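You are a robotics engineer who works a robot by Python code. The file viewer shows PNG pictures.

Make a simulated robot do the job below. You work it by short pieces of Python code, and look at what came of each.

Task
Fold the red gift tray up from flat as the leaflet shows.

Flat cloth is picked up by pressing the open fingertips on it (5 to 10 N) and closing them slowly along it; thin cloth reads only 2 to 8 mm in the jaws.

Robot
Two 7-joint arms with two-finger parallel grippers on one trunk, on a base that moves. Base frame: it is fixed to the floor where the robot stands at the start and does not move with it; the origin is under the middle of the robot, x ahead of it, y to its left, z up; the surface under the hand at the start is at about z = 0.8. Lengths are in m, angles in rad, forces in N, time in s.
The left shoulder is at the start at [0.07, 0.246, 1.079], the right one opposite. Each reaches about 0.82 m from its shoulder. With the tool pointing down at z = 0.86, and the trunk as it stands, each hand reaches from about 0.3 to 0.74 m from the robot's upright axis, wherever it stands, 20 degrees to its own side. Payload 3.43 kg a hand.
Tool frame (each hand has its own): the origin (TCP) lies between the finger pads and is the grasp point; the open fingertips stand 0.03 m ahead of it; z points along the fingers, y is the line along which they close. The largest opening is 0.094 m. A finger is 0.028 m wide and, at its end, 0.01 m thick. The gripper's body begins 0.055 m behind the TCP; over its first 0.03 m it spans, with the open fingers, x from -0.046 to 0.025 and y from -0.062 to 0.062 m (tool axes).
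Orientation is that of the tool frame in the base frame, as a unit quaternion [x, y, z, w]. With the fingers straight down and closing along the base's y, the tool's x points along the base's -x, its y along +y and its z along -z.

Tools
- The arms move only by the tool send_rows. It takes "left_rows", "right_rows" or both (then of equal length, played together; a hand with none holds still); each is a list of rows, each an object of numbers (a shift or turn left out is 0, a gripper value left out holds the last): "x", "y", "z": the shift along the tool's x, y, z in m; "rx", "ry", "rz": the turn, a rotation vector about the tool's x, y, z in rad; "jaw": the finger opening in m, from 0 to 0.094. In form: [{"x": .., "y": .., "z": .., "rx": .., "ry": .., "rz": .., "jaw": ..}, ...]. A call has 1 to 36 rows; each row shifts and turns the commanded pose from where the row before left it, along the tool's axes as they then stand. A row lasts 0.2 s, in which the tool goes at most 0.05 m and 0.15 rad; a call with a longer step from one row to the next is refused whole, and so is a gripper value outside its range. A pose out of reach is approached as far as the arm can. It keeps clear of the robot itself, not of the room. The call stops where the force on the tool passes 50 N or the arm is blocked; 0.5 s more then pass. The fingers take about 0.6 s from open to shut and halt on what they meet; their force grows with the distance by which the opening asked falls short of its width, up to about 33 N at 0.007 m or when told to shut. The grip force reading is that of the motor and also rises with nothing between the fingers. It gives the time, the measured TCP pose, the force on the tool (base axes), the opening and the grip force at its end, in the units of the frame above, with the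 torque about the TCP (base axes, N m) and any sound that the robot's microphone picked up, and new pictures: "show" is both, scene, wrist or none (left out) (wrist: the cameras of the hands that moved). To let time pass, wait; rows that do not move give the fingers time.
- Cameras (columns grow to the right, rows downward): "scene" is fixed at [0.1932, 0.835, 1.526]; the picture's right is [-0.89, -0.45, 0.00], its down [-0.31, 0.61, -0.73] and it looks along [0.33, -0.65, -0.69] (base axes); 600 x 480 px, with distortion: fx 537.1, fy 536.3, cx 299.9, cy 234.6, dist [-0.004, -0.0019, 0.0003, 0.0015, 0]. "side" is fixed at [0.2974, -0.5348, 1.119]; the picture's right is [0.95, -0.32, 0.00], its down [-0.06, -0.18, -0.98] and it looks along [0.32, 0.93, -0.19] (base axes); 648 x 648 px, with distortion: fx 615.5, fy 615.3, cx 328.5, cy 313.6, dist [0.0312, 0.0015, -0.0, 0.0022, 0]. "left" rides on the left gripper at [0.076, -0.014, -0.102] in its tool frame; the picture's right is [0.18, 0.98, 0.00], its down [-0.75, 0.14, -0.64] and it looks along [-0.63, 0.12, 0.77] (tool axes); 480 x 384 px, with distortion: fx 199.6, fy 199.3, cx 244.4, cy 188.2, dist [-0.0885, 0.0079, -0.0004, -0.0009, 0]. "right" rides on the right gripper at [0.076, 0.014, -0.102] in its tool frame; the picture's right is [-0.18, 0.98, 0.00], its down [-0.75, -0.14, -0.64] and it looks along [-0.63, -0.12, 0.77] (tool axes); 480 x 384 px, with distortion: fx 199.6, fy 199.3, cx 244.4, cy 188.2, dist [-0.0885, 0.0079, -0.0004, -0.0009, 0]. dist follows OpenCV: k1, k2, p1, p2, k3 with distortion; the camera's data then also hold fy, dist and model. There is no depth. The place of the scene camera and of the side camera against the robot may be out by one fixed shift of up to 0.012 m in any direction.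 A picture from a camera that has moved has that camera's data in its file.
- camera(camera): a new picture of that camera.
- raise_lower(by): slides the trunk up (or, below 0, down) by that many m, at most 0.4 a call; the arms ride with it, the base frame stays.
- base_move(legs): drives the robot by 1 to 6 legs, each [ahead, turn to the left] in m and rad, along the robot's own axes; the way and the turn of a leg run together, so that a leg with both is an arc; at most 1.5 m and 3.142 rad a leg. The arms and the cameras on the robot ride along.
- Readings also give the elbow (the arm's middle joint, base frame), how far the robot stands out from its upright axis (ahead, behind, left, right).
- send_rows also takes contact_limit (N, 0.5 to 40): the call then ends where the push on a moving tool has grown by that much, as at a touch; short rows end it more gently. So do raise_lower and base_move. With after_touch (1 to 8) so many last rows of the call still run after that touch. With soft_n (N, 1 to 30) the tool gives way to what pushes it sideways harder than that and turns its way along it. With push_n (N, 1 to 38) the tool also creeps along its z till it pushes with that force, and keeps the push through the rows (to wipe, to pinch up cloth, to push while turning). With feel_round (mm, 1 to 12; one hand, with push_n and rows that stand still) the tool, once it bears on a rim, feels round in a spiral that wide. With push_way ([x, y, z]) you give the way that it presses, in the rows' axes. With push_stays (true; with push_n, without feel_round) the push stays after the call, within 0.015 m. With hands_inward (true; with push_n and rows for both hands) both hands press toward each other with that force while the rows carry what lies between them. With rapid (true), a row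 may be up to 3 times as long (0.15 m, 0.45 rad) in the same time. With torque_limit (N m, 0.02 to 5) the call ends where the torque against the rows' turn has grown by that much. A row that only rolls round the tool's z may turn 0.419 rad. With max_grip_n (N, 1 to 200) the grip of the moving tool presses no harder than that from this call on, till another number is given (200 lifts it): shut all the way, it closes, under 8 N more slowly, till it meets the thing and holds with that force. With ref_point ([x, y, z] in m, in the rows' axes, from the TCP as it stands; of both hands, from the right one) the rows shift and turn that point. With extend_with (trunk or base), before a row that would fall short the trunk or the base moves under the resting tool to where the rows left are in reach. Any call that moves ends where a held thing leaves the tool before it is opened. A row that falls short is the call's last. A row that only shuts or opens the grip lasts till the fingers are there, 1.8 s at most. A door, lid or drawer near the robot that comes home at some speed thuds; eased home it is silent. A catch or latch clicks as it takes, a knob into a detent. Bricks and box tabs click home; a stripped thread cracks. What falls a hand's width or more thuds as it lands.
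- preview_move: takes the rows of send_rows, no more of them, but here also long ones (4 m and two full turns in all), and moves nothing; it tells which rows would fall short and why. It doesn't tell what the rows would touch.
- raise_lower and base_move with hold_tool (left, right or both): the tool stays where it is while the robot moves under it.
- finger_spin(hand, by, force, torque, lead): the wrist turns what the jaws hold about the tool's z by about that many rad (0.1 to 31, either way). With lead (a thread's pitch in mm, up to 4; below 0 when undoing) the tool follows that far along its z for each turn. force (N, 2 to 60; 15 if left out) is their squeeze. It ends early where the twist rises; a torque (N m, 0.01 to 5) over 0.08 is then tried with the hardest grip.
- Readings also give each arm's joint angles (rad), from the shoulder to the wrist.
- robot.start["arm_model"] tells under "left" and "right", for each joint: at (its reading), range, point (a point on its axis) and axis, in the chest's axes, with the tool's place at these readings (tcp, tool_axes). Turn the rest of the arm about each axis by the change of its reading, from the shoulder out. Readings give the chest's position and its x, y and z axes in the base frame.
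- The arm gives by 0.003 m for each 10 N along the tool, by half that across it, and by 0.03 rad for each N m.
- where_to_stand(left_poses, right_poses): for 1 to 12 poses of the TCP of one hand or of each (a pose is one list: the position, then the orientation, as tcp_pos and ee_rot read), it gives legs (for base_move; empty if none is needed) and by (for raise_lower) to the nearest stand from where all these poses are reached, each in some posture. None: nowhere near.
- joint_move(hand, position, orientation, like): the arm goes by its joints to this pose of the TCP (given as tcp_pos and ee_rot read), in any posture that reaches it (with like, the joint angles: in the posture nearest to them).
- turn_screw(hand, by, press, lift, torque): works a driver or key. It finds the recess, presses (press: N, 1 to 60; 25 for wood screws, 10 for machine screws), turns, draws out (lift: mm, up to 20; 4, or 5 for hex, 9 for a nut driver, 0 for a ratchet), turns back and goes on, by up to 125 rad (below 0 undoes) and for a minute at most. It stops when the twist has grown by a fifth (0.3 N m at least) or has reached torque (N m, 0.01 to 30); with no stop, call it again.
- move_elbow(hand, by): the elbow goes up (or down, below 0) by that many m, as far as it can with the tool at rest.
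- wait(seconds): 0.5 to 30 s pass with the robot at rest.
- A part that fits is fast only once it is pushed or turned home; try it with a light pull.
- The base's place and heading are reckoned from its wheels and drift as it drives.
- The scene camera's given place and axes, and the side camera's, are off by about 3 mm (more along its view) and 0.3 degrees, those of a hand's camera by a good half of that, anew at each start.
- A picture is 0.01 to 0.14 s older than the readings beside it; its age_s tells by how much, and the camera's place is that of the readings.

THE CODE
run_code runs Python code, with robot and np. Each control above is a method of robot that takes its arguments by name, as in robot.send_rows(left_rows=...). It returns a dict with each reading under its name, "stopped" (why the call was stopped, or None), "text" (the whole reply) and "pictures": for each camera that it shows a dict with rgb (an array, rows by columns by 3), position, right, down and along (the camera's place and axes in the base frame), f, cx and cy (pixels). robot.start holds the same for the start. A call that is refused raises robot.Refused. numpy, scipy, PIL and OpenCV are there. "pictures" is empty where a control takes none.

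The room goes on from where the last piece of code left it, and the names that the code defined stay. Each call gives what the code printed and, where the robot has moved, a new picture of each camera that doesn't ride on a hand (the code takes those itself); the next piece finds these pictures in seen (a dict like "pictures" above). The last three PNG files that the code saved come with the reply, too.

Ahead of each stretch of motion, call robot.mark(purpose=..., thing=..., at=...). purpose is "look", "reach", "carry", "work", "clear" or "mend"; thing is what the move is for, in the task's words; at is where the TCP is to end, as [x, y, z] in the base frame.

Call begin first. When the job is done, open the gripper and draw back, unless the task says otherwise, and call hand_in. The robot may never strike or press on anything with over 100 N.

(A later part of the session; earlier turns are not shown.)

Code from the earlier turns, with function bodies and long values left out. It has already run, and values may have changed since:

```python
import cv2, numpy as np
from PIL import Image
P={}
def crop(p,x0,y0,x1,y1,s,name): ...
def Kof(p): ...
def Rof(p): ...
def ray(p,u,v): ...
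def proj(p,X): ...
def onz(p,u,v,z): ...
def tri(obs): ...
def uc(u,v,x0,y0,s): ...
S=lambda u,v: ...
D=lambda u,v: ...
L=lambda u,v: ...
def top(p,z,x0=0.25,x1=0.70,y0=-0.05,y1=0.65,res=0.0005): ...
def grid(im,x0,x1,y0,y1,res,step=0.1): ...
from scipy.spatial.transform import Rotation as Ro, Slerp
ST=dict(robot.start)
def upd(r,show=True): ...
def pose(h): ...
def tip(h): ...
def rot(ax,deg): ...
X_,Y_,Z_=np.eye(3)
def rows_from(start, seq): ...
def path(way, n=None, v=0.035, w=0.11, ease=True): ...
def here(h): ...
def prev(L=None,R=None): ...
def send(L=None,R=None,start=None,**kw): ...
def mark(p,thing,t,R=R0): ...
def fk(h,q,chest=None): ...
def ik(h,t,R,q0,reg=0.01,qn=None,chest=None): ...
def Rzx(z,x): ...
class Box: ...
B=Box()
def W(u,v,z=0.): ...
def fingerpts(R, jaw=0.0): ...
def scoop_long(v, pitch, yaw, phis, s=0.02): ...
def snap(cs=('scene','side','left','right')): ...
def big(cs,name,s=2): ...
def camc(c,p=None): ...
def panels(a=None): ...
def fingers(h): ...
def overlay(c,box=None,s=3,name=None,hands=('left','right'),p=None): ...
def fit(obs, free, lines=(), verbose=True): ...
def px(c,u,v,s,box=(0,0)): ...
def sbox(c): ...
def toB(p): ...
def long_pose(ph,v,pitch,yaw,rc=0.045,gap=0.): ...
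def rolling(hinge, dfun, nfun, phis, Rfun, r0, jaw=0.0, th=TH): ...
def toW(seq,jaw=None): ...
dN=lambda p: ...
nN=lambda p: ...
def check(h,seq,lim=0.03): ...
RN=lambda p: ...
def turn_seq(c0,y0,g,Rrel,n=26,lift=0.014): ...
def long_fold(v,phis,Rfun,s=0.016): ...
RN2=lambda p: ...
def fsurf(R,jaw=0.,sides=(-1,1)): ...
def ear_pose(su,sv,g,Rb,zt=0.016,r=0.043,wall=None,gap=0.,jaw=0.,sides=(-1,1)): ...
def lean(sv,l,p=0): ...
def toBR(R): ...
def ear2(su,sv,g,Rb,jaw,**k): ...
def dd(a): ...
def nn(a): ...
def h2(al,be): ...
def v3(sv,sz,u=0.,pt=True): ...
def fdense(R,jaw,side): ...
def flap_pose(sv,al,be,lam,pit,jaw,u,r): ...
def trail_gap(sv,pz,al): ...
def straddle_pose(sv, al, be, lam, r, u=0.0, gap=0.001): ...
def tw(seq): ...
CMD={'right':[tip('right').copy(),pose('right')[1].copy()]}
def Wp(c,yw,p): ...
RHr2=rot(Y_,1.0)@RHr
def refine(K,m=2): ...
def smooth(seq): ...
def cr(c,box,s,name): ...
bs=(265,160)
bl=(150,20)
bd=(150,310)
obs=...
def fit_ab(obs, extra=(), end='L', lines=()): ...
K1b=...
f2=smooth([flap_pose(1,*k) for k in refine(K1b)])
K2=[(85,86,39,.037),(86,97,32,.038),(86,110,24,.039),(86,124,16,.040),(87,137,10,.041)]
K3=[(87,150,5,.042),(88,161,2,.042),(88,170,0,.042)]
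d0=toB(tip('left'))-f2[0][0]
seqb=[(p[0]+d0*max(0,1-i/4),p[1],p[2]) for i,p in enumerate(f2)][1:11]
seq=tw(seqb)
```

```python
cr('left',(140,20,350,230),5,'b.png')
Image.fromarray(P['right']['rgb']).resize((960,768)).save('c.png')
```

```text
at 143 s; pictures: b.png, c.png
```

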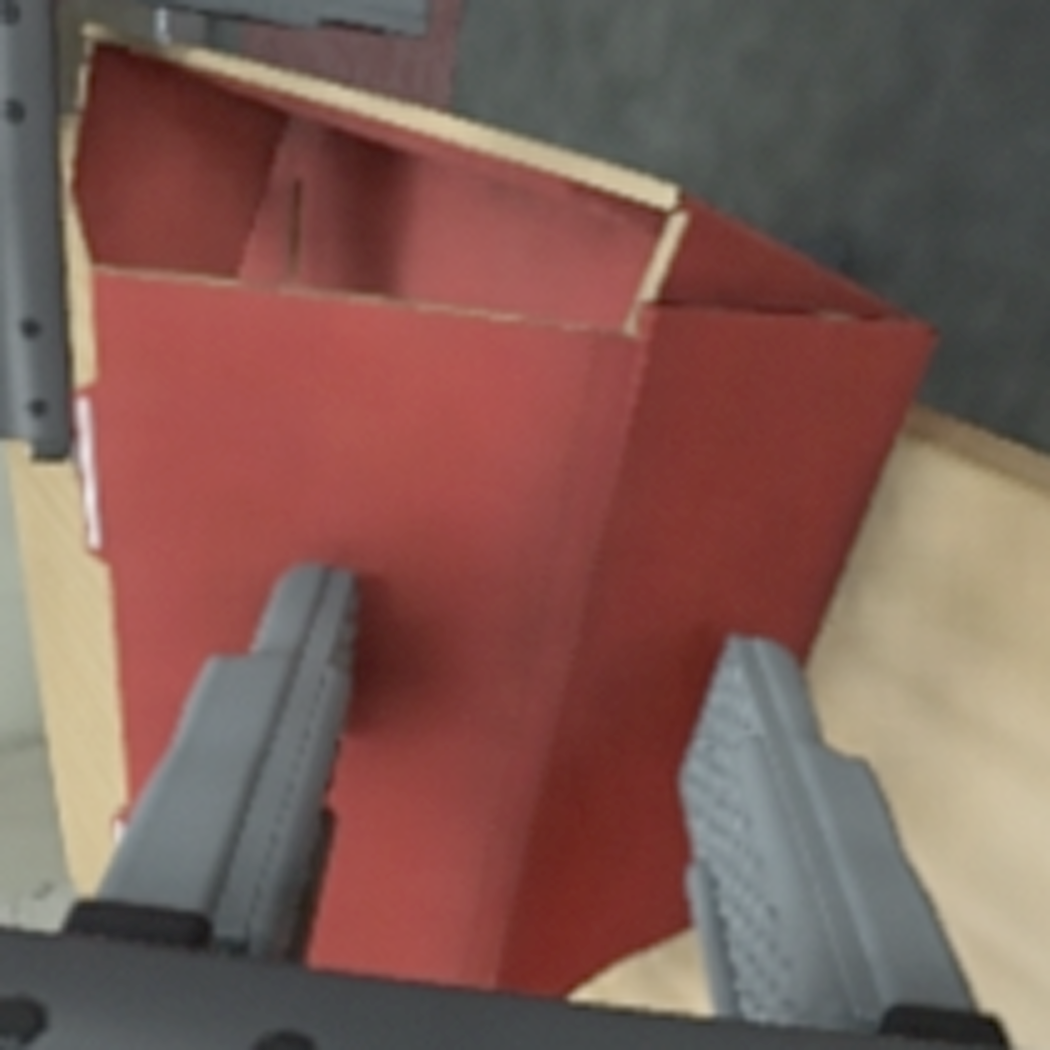

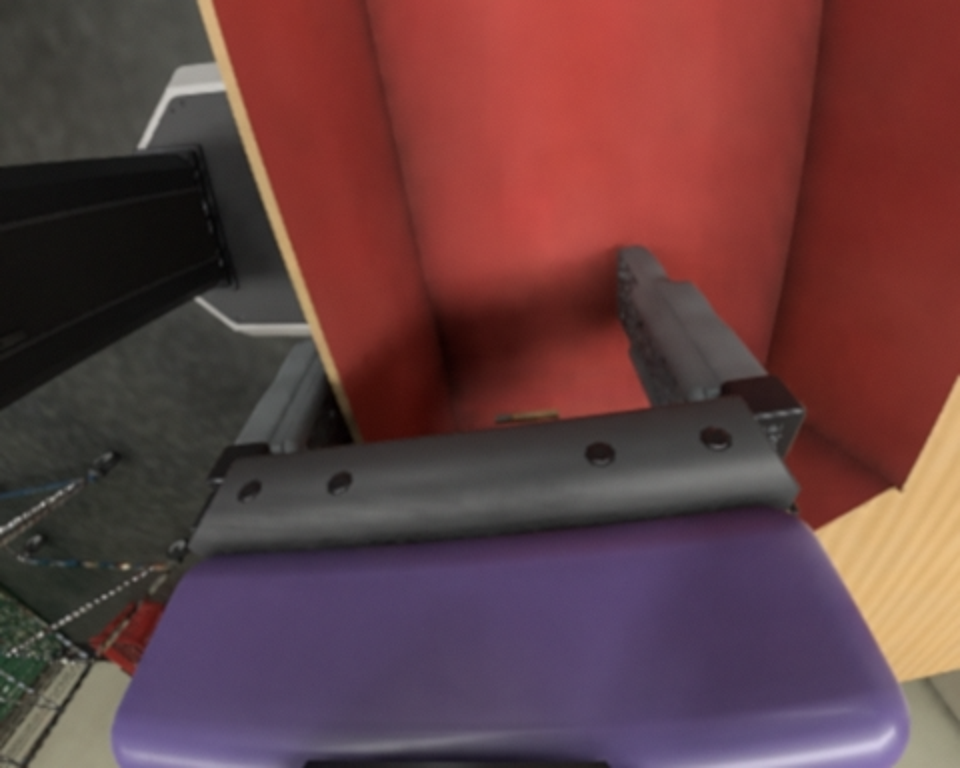

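```python
bl=(140,20)
obs=[('scene','F',2,*px('scene',120,645,8,bs)),('scene','F',3,*px('scene',412,93,8,bs)),('scene','F',0,*px('scene',465,272,8,bs)),
('scene','Li',2,*px('scene',272,352,8,bs)),
('left','N',2,*px('left',678,198,5,bl)),('left','N',3,*px('left',90,32,5,bl)),('left','Li',3,*px('left',93,270,5,bl)),('left','L',3,*px('left',645,305,5,bl)),('left','L',0,*px('left',932,330,5,bl)),('left','slotR-1','c',*px('left',296,228,5,bl)),
('side','Li',3,*px('side',502,470,8,bd)),('side','L',3,*px('side',395,755,8,bd)),('side','N',2,*px('side',325,795,8,bd))]
fit_ab(obs,['x','y','yaw','N','F'])
overlay('left',box=(140,20,350,230),s=5,name='b.png')
print(toB(tip('left')))
```

```text
{'x': np.float64(467.2), 'y': np.float64(107.6), 'yaw': np.float64(8.3), 'N': np.float64(78.7), 'F': np.float64(76.9), 'L': np.float64(90.9), 'Ls': np.float64(19.2)} rms mm 1.18
[-0.0154  0.1068  0.0714]
at 143 s; pictures: b.png
```

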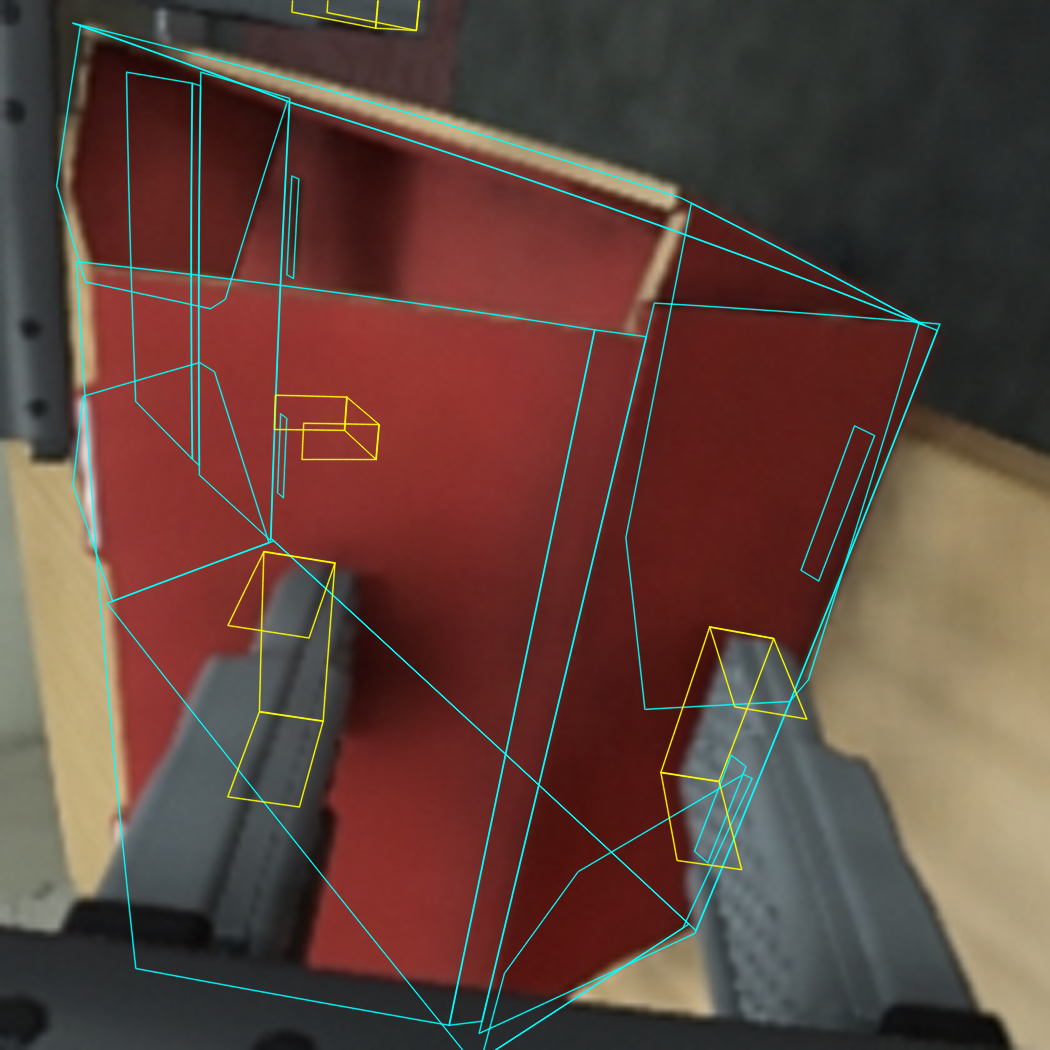

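```python
U=-0.015
a=[flap_pose(1,89,62,50,0,0.055,U,0.037),flap_pose(1,89,74,45,0,0.055,U,0.037)]
K2=[(89,86,39,.037),(89,97,32,.038),(89,110,24,.039),(89,124,16,.040)]
seqb=[(toB(tip('left')),toBR(pose('left')[1]),0.055)]+a+[straddle_pose(1,*k,u=U) for k in K2]
for p in seqb: print(np.round(p[0],4),round(p[2],4))
seqb=path(seqb,n=10,ease=False)
seq=tw(seqb); check('left',seq,0.012)
mark('work','left inner wall of the red gift tray',seq[-1][0],seq[-1][1])
r=send(L=seq,contact_limit=16,show='both')
snap()
B.a.update(L=89,Ls=58,Li=58)
overlay('scene',box=(265,160,385,290),s=8,name='a.png')
cr('left',(140,20,350,230),5,'b.png')
overlay('left',box=(140,20,350,230),s=5,name='c.png')
print(toB(tip('left')))
```

```text
[-0.0154  0.1068  0.0714] 0.055
[-0.015   0.101   0.0663] 0.055
[-0.015   0.0987  0.0616] 0.055
[-0.015   0.0948  0.0562] 0.0577
[-0.015   0.0938  0.0521] 0.0552
[-0.015   0.0936  0.0468] 0.0515
[-0.015   0.0947  0.0407] 0.0466
left steps mm [9 4 4 3 2 2 2 3 3 3]
t 146.3 stopped: stopped in row 10 (left hand): the force on the tool changed by as much as was asked; the commanded pose now lies on the row's line, as far along as the tool got
  left tip [0.4407 0.1987 0.8529] z [ 0.0538 -0.3625 -0.9304] F [-1.0, 0.3, 3.6] M [-0.13, 0.04, -0.08] jaw 0.0471 0.8 q [2.646, -0.202, -0.188, 2.107, 1.22, -0.946, -0.45]
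  right tip [0.4304 0.0471 0.8039] z [-0.0149  0.1726 -0.9849] F [1.6, 0.8, 17.1] M [0.02, -0.89, 0.02] jaw 0.094 1.4 q [1.204, 0.321, 1.787, 1.74, 0.693, 1.885, -1.0]
left joints allow a turn about the tool's z of: [4.189, -0.873]
chest position: [-0.0021, 0.0006, 1.0755]
stops so far: 2, the hardest at 61 N
stopped in row 10 (left hand): the force on the tool changed by as much as was asked; the commanded pose now lies on the row's line, as far along as the tool got
[-0.0131  0.094   0.0509]
at 147 s; pictures: scene, side, a.png, b.png, c.png
```

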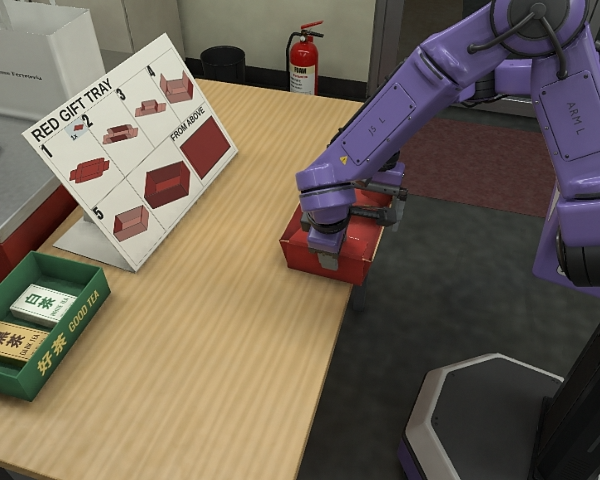

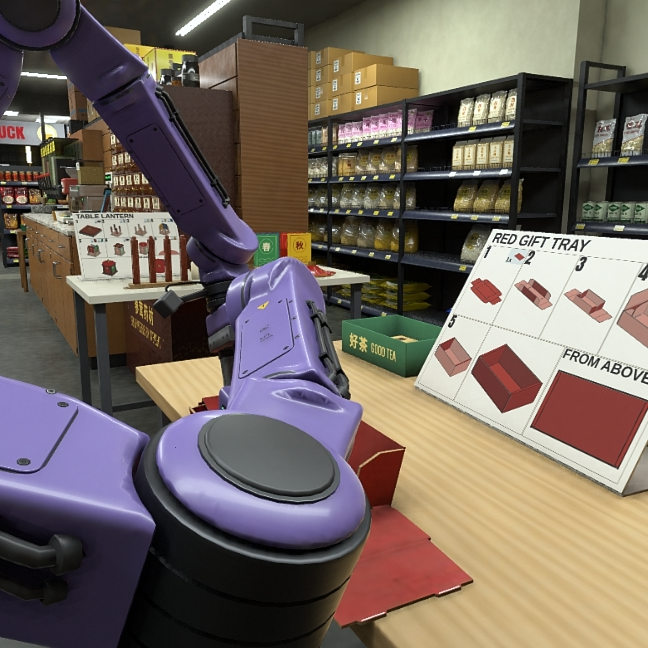

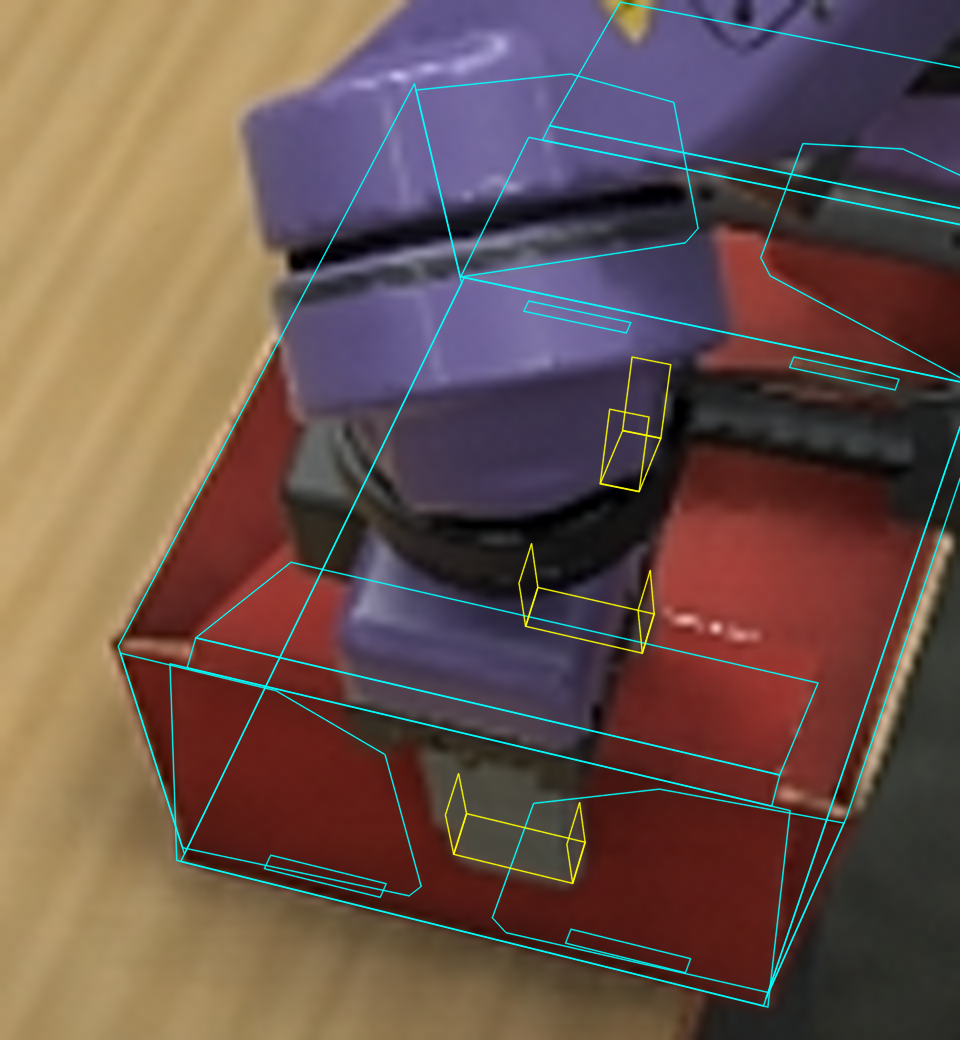

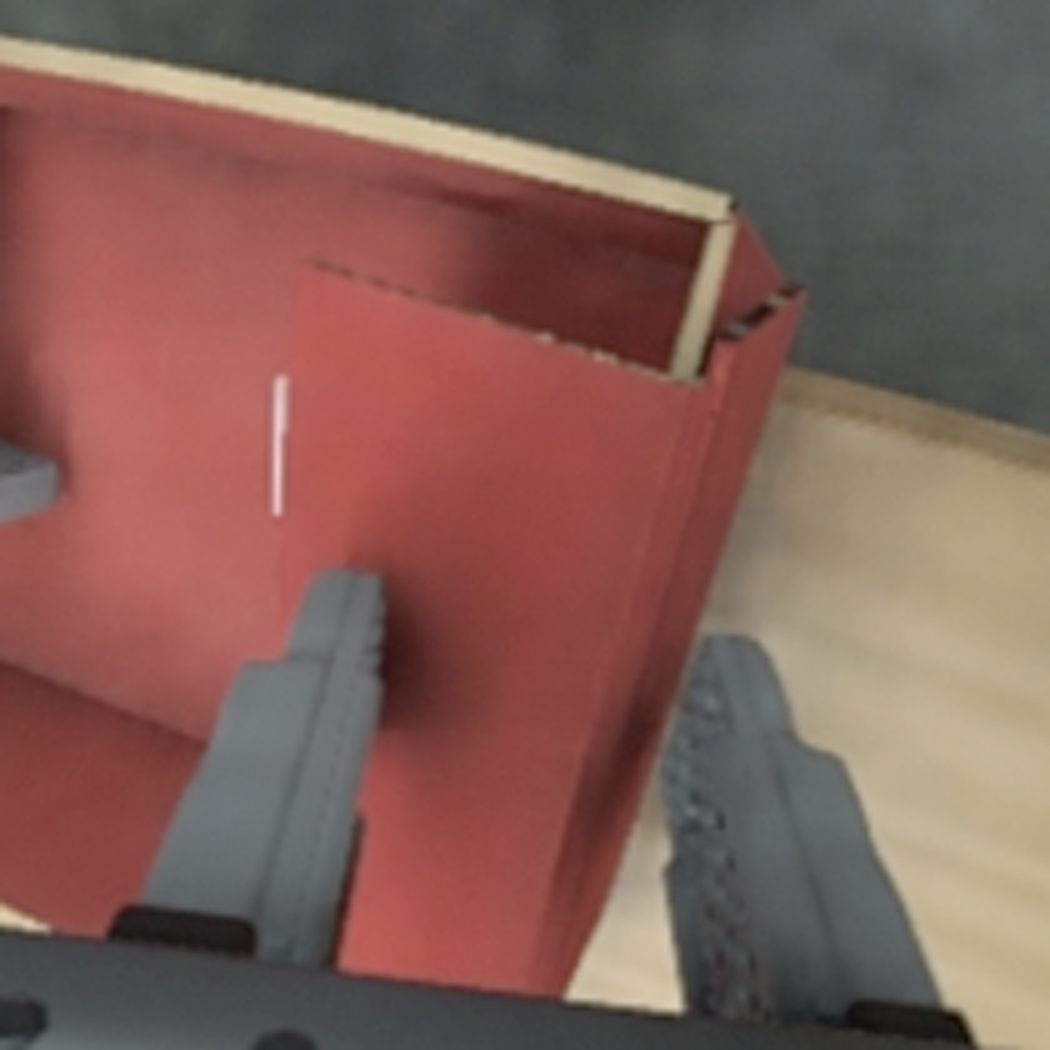

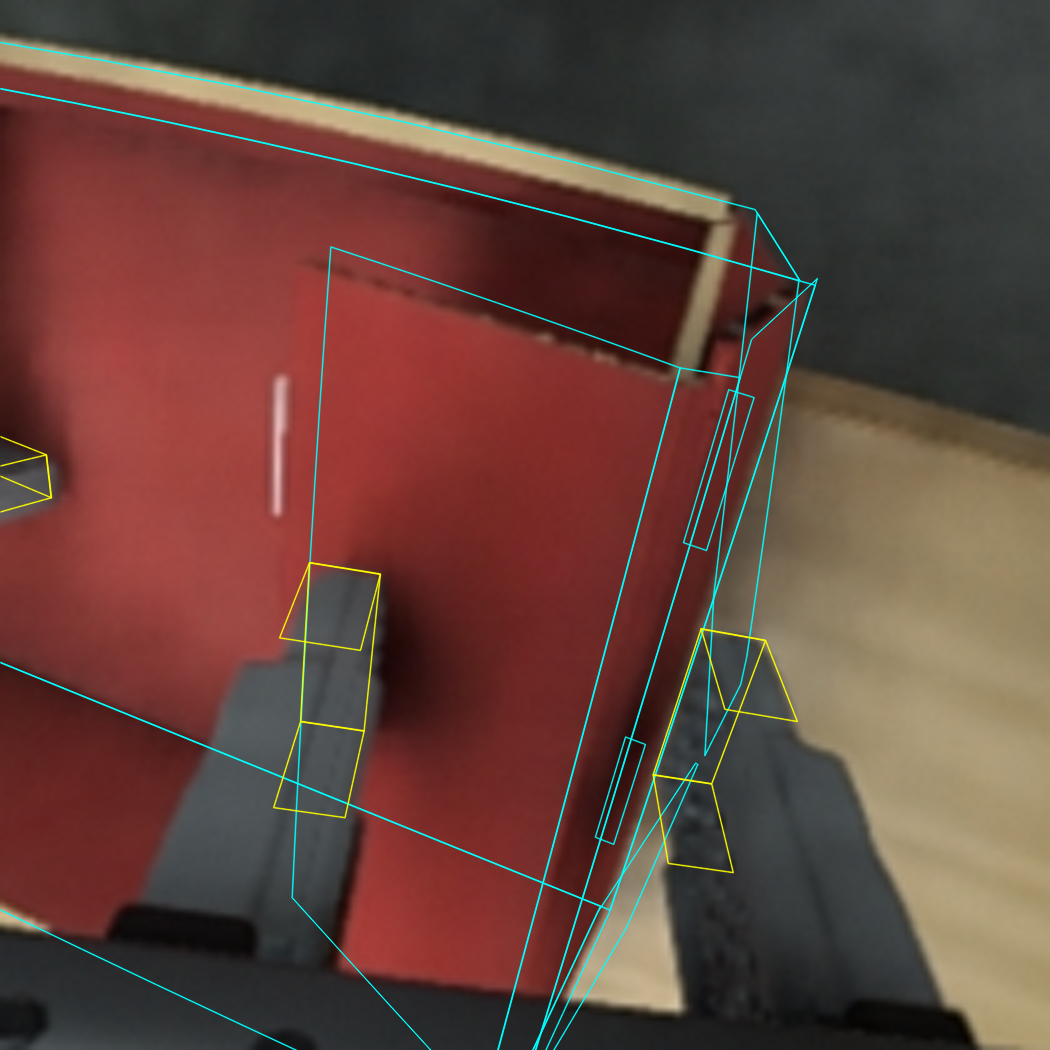

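```python
cr('left',(250,45,320,125),12,'a.png')
cr('scene',(270,215,390,290),8,'b.png')
obs=[('scene','F',2,*px('scene',117,645,8,bs)),('scene','N',2,*px('scene',852,815,8,bs)),('scene','L',0,*px('scene',772,1000,8,bs)),
('left','N',2,*px('left',735,207,5,bl)),('left','Li',3,*px('left',300,262,5,bl)),('left','L',3,*px('left',718,342,5,bl)),('left','L',0,*px('left',803,288,5,bl)),('left','Ls',0,*px('left',705,382,5,bl))]
lines=[('left','NL',4,5,*px('left',686,372,5,bl)),('left','NL',4,5,*px('left',718,225,5,bl)),('left','N',2,3,*px('left',10,52,5,bl)),('scene','FL',4,5,*px('scene',185,650,8,bs)),('scene','F',2,3,*px('scene',272,345,8,bs))]
fit_ab(obs,['x','y','yaw','N','F','NL','FL'],lines=lines)
overlay('left',box=(140,20,350,230),s=5,name='c.png')
```

```text
{'x': np.float64(470.1), 'y': np.float64(107.0), 'yaw': np.float64(9.1), 'N': np.float64(77.2), 'F': np.float64(78.3), 'NL': np.float64(91.8), 'FL': np.float64(101.6), 'L': np.float64(90.1), 'Ls': np.float64(56.7)} rms mm 0.51
at 147 s; pictures: a.png, b.png, c.png
```

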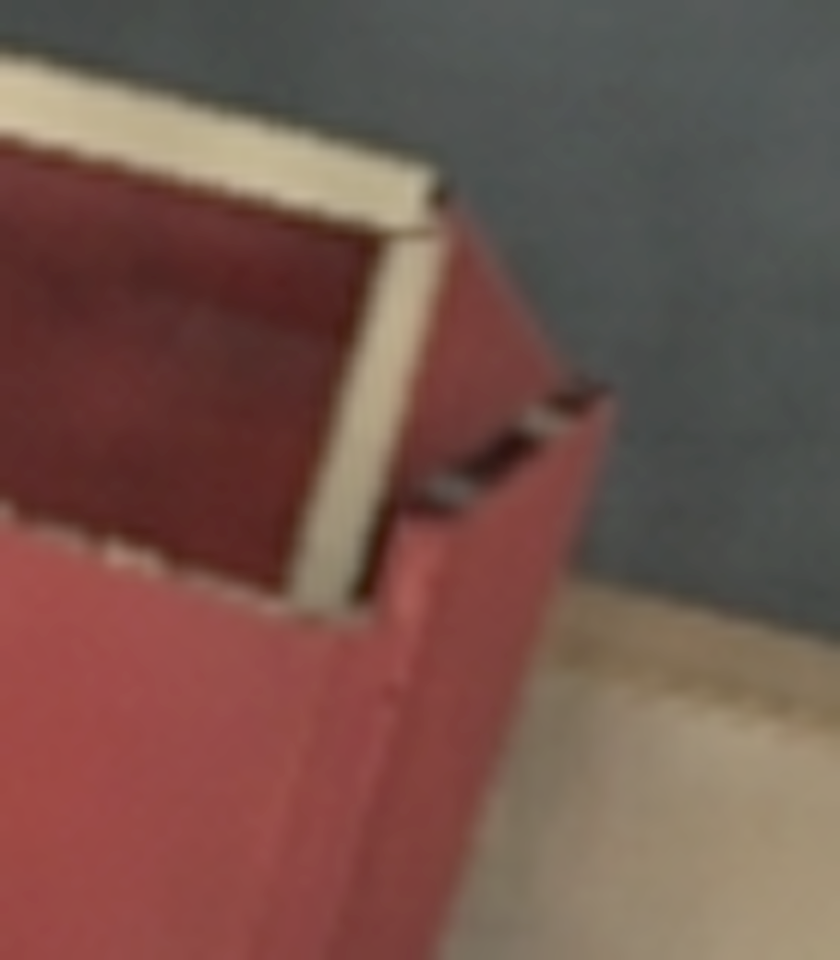

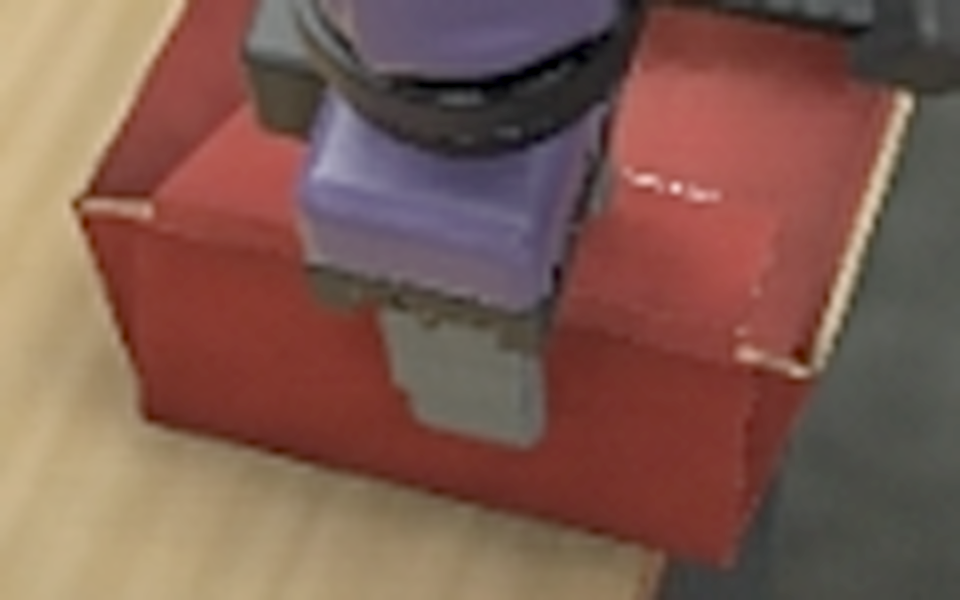

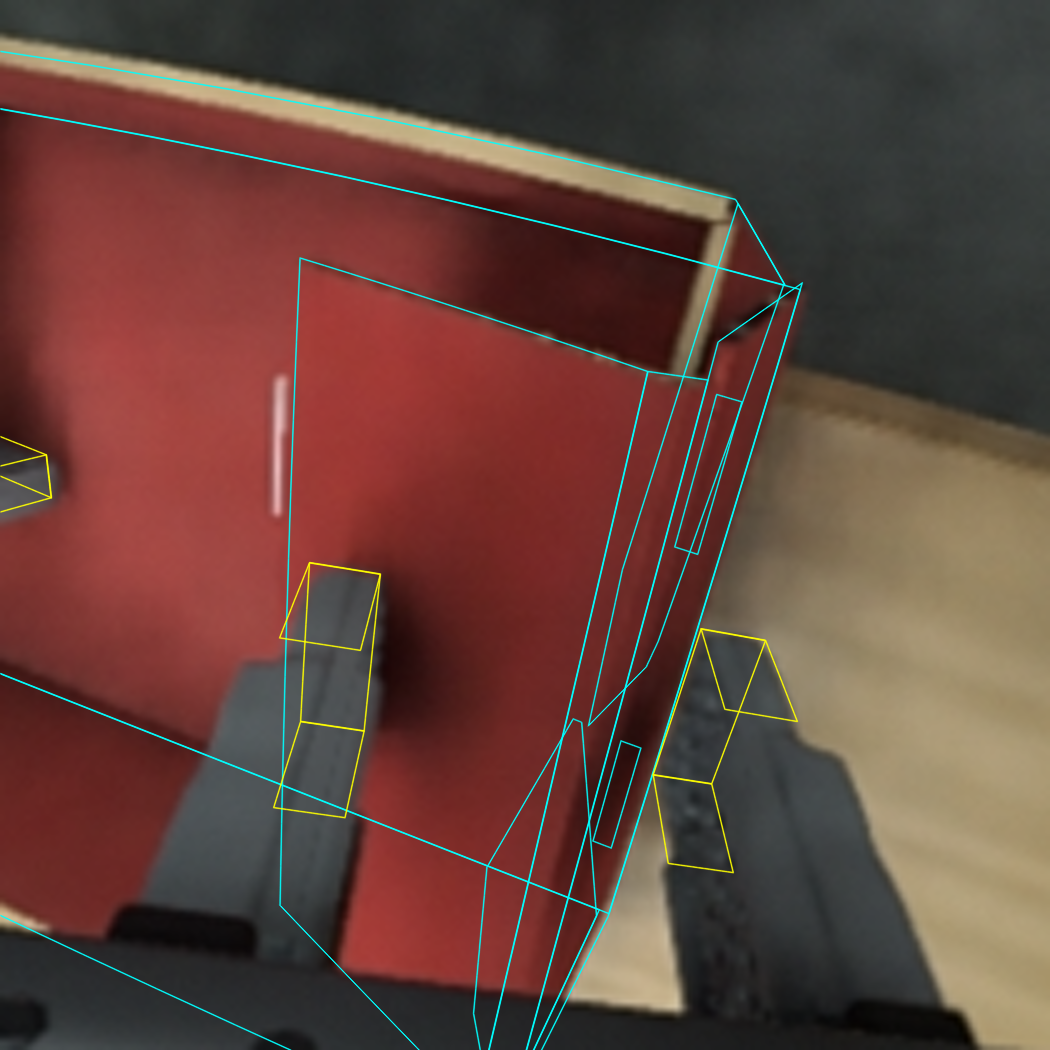

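```python
B.a['FL']=90; B.a['NL']=90
overlay('right',s=2,name='c.png')
cr('right',(0,0,480,384),2,'b.png')
print(toB(tip('right')), toBR(pose('right')[1]))
print(ST['right_elbow'] if 'right_elbow' in ST else [k for k in ST])
```

```text
[-0.0488 -0.0529  0.0019] [[-0.031   0.9994  0.0126]
 [ 0.9846  0.0284  0.1728]
 [ 0.1723  0.0178 -0.9849]]
[0.3368, -0.311, 0.9839]
at 147 s; pictures: c.png, b.png
```

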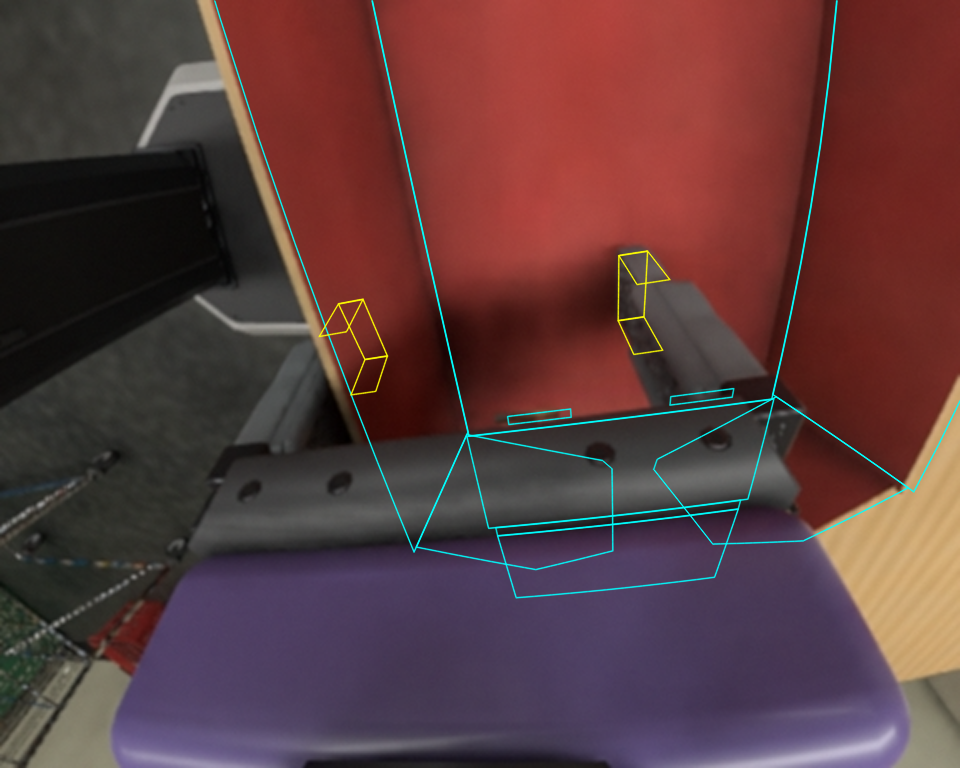

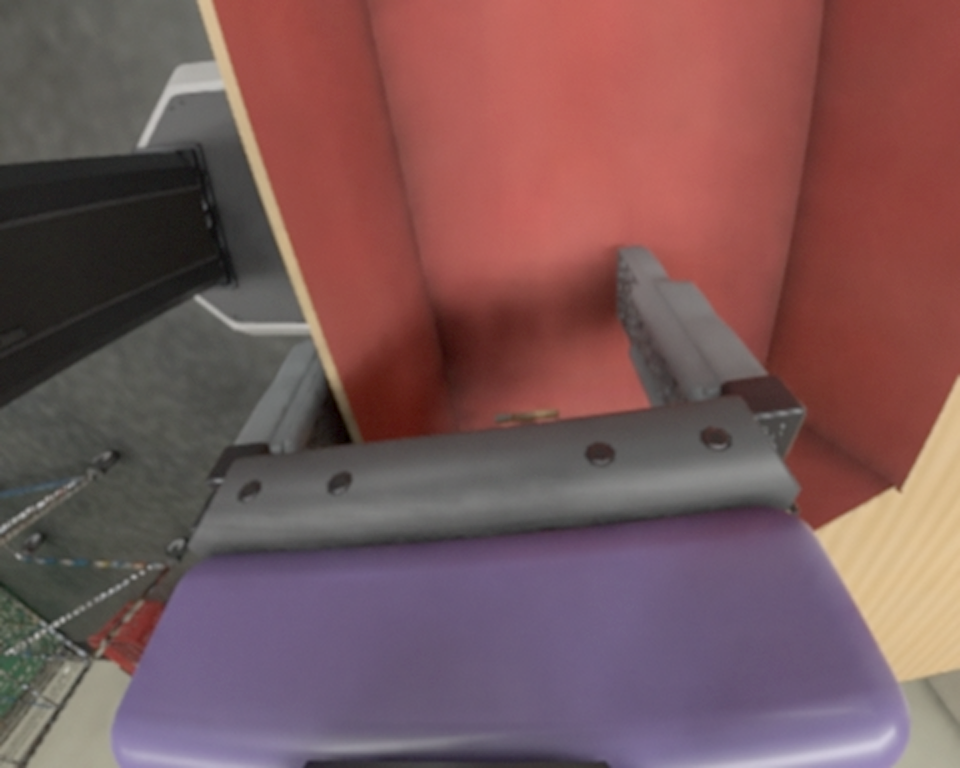

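```python
B.c[:2]=[0.4675,0.1072]; B.yaw=8.6
Rr=pose('right')[1]; pw=list(map(float,Rr.T@np.array([0,0,-1.])))
rows=[dict(y=0.0021,jaw=j) for j in (0.094,0.0898,0.0856,0.0814,0.0772)]+[dict(jaw=0.073),dict(),dict()]
mark('work','near long wall of the red gift tray',tip('right')+0.0105*Rr[:,1],Rr)
r=upd(robot.send_rows(right_rows=rows,push_n=16,push_way=pw,push_stays=True,show='both'))
snap()
B.a['N']=89
overlay('scene',box=(270,215,390,290),s=8,name='a.png')
overlay('left',box=(140,20,350,230),s=5,name='b.png')
overlay('right',s=2,name='c.png')
print(toB(tip('right')))
```

```text
t 148.4 stopped: None
  left tip [0.4411 0.1986 0.8527] z [ 0.0559 -0.3586 -0.9318] F [-0.7, 0.2, 2.8] M [-0.12, -0.01, -0.03] jaw 0.0471 0.5 q [2.644, -0.206, -0.188, 2.107, 1.22, -0.942, -0.45]
  right tip [0.4373 0.0476 0.8046] z [-0.0282  0.163  -0.9862] F [-0.7, -1.6, 15.5] M [-0.06, -0.7, -0.05] jaw 0.0734 0.6 q [1.22, 0.302, 1.784, 1.691, 0.71, 1.887, -1.03]
right joints allow a turn about the tool's z of: [5.061, -2.094]
chest position: [-0.0016, -0.0007, 1.0768]
stops so far: 2, the hardest at 61 N
[-0.0388 -0.0544  0.0026]
at 148 s; pictures: scene, side, a.png, b.png, c.png
```

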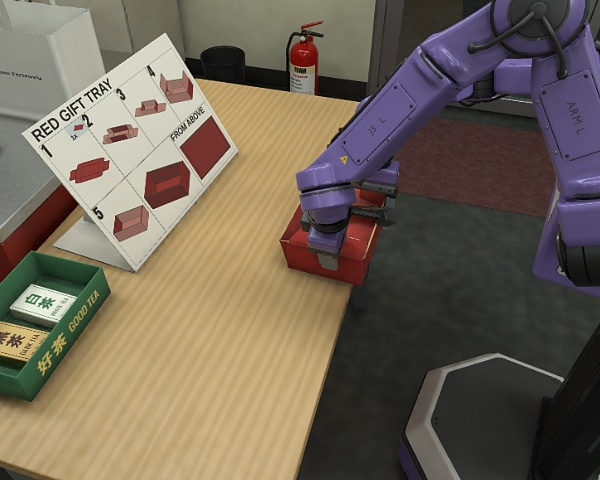

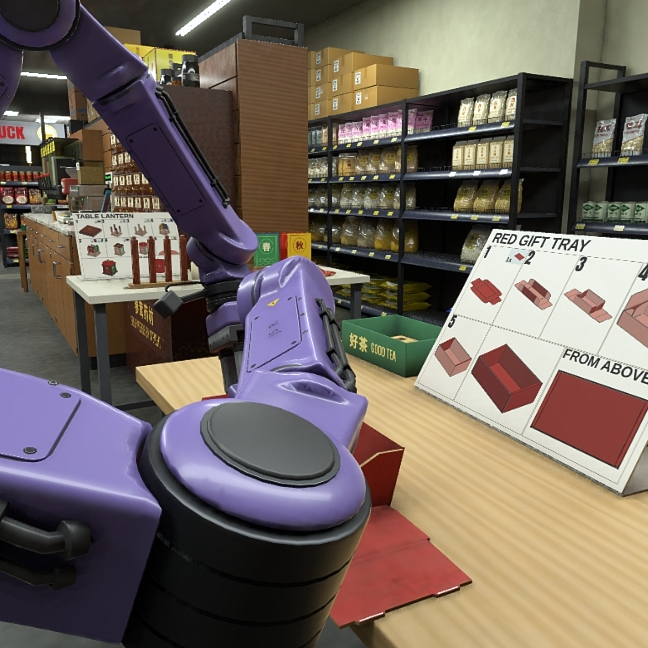

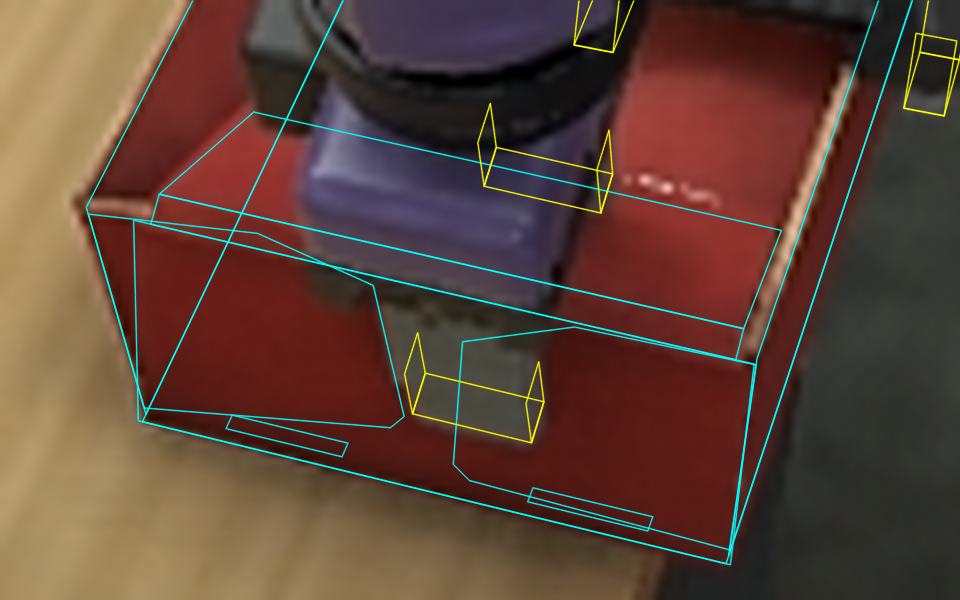

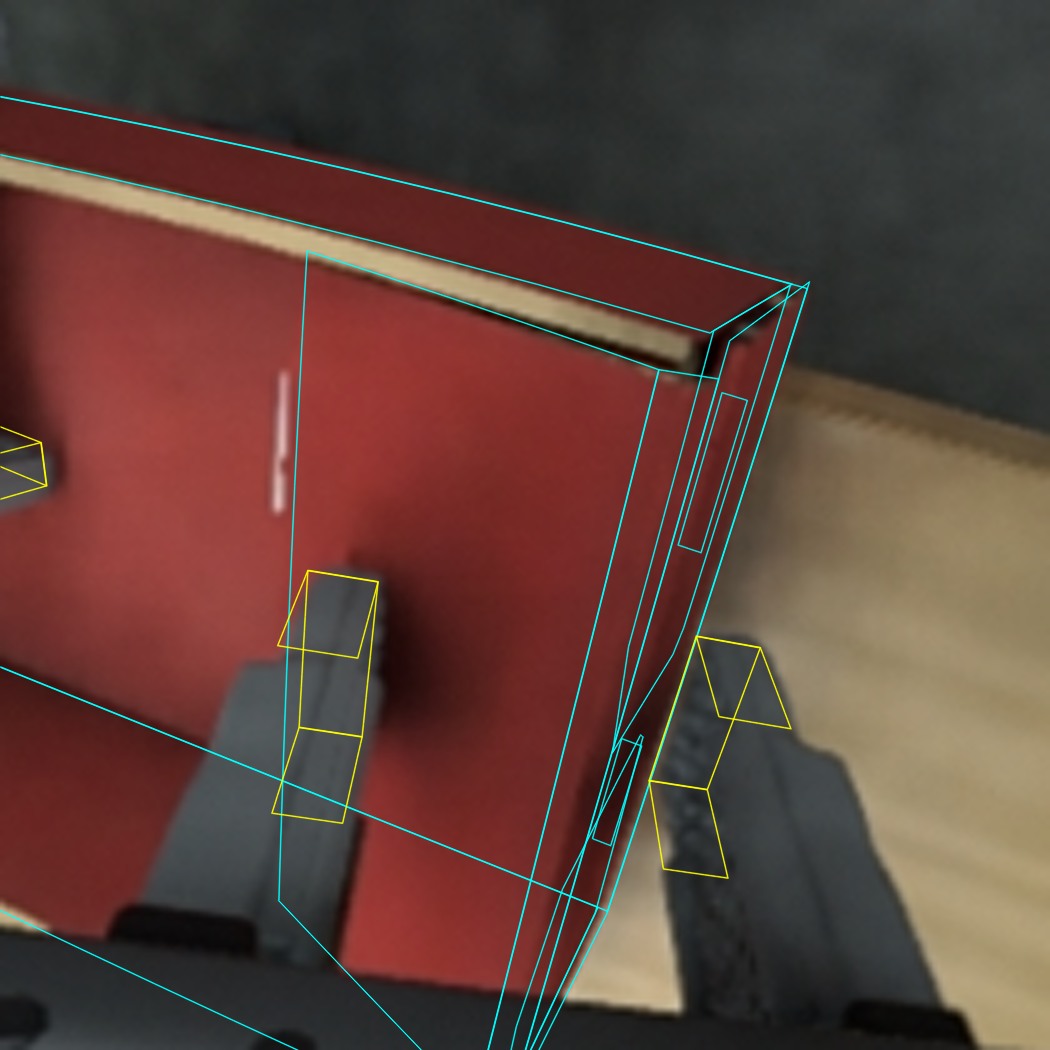

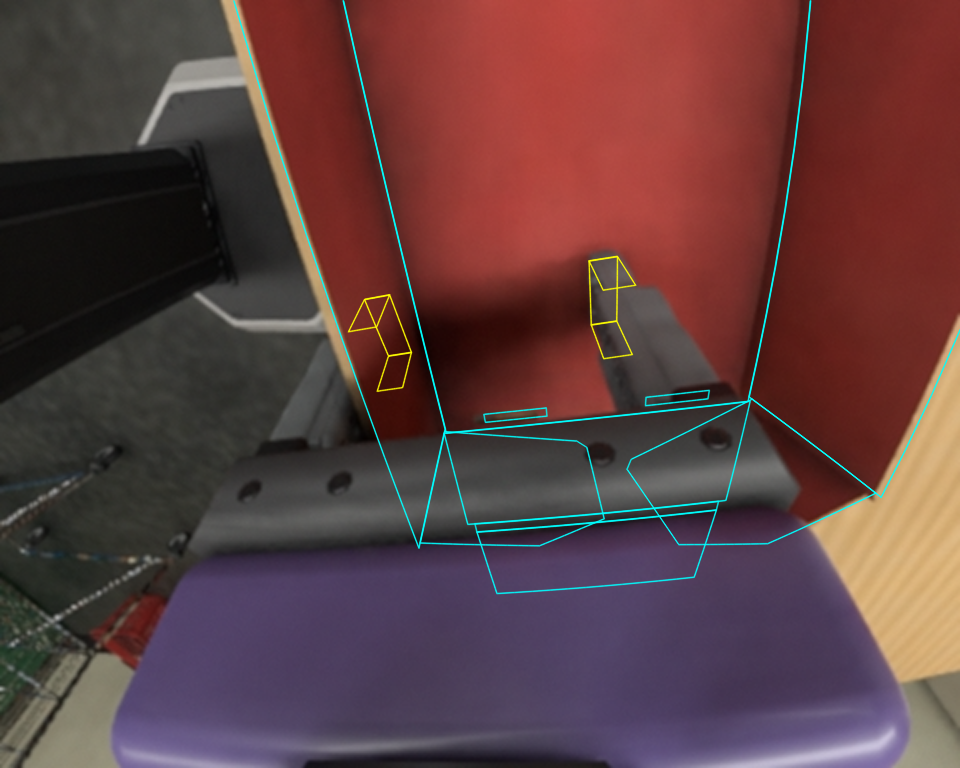

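```python
Rc=CMD['right'][1] if isinstance(CMD['right'],tuple) else RHr2
print(CMD['right'], toBR(RHr2))
Rg=rot(Z_,B.yaw-10.6)@RHr2
print(toBR(Rg))
tc=tip('right')+np.array([0.002,0,-0.007])
Zr=-RHr2[:,2]
way=[(tc,RHr2,0.073),(tc+Zr*0.014+[-0.001,0,0],RHr2,0.082),(W(-0.040,-0.063,0.055),Rg,0.094),(W(-0.028,-0.067,0.080),Rg,0.094),(W(0.004,-0.068,0.086),Rg,0.094),(W(0.038,-0.067,0.080),Rg,0.094),(W(0.047,-0.063,0.055),Rg,0.094),(W(0.047,-0.056,0.008),Rg,0.094)]
seq=path(way,n=13)
for s in seq: print(np.round(toB(s[0]),4),round(s[2],3))
st={'right':(tc-0.03*RHr2[:,2],RHr2)}
print(robot.preview_move(right_rows=rows_from(st['right'],seq))['text'])
```

```text
[array([0.4288, 0.0453, 0.8091]), array([[-0.1777,  0.9826, -0.0535],
       [ 0.9687,  0.1842,  0.1662],
       [ 0.1732, -0.0223, -0.9846]])] [[ 0.1503  0.9886  0.009 ]
 [ 0.9733 -0.1495  0.1743]
 [ 0.1736 -0.0175 -0.9847]]
[[ 0.1841  0.9828  0.015 ]
 [ 0.9674 -0.1839  0.1738]
 [ 0.1736 -0.0175 -0.9847]]
[-0.0373 -0.0556  0.0007] 0.076
[-0.0384 -0.058   0.0162] 0.084
[-0.0395 -0.0609  0.0372] 0.089
[-0.0399 -0.0633  0.0575] 0.094
[-0.0308 -0.0665  0.0778] 0.094
[-0.0136 -0.0678  0.0843] 0.094
[ 0.0088 -0.068   0.0859] 0.094
[ 0.0315 -0.0678  0.0825] 0.094
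[ 0.0434 -0.0654  0.0715] 0.094
[ 0.0471 -0.062   0.0495] 0.094
[ 0.0474 -0.0588  0.0291] 0.094
[ 0.0472 -0.0567  0.0133] 0.094
[ 0.047 -0.056  0.008] 0.094
every row is in reach
at 148 s; pictures: scene, side
```

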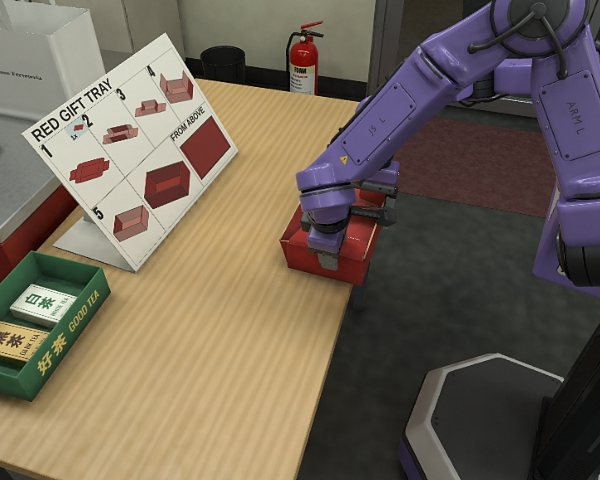

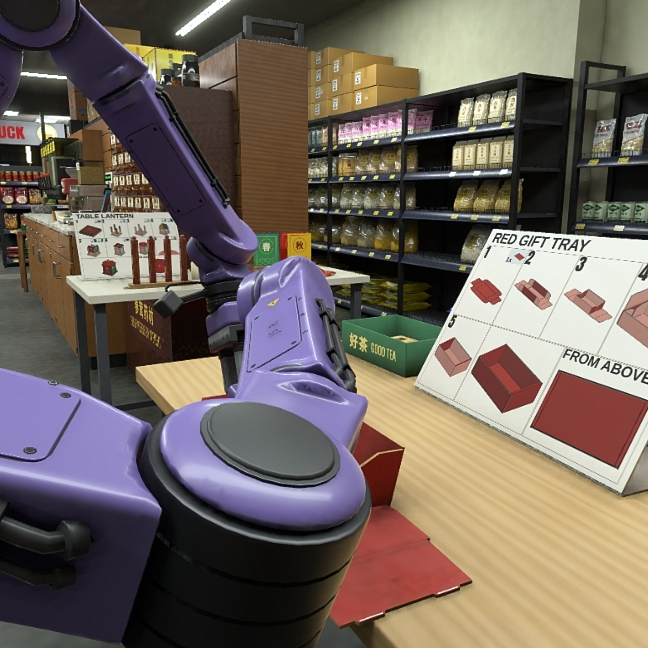

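```python
Rc=CMD['right'][1]; Rg=rot(Z_,B.yaw)@RHr2
print(np.degrees(Ro.from_matrix(Rc.T@pose('right')[1]).as_rotvec()))
Zr=-Rc[:,2]
way=[(tc,Rc,0.073),(tc+Zr*0.014+[-0.001,0,0],Rc,0.082),(W(-0.040,-0.064,0.060),Rg,0.094),(W(-0.030,-0.068,0.086),Rg,0.094),(W(0.005,-0.069,0.094),Rg,0.094),(W(0.042,-0.068,0.087),Rg,0.094),(W(0.049,-0.064,0.060),Rg,0.094),(W(0.048,-0.056,0.008),Rg,0.094)]
seq=path(way,n=15)
st={'right':(tc-0.03*Rc[:,2],Rc)}
check('right',seq,0.03)
mark('reach','far long wall of the red gift tray',seq[-1][0],Rg)
r=send(R=seq,start=st,show='both')
snap()
overlay('scene',box=(260,160,400,290),s=7,name='a.png')
overlay('left',box=(140,20,350,230),s=5,name='b.png')
overlay('right',s=2,name='c.png')
print(toB(tip('right')),ST['right_elbow'])
```

```text
[-1.3896 -0.4608 -0.4401]
right steps mm [ 3 14 19 19 20 18 19 21 22 14 21 19 19 14  5]
t 151.9 stopped: None
  left tip [0.4425 0.1974 0.8496] z [ 0.0521 -0.3607 -0.9312] F [0.5, -0.4, 1.8] M [-0.11, -0.02, 0.04] jaw 0.0471 0.6 q [2.641, -0.206, -0.188, 2.107, 1.222, -0.939, -0.454]
  right tip [0.5221 0.0601 0.809 ] z [-0.0455  0.1674 -0.9848] F [-0.5, -0.9, 0.1] M [0.01, 0.0, 0.04] jaw 0.0921 0.1 q [1.304, 0.147, 1.782, 1.274, 0.803, 1.845, -1.22]
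right joints allow a turn about the tool's z of: [4.887, -1.92]
chest position: [-0.0002, -0.0006, 1.0768]
stops so far: 2, the hardest at 61 N
[ 0.047  -0.0547  0.007 ] [0.3552, -0.2594, 1.0094]
at 152 s; pictures: scene, side, a.png, b.png, c.png
```

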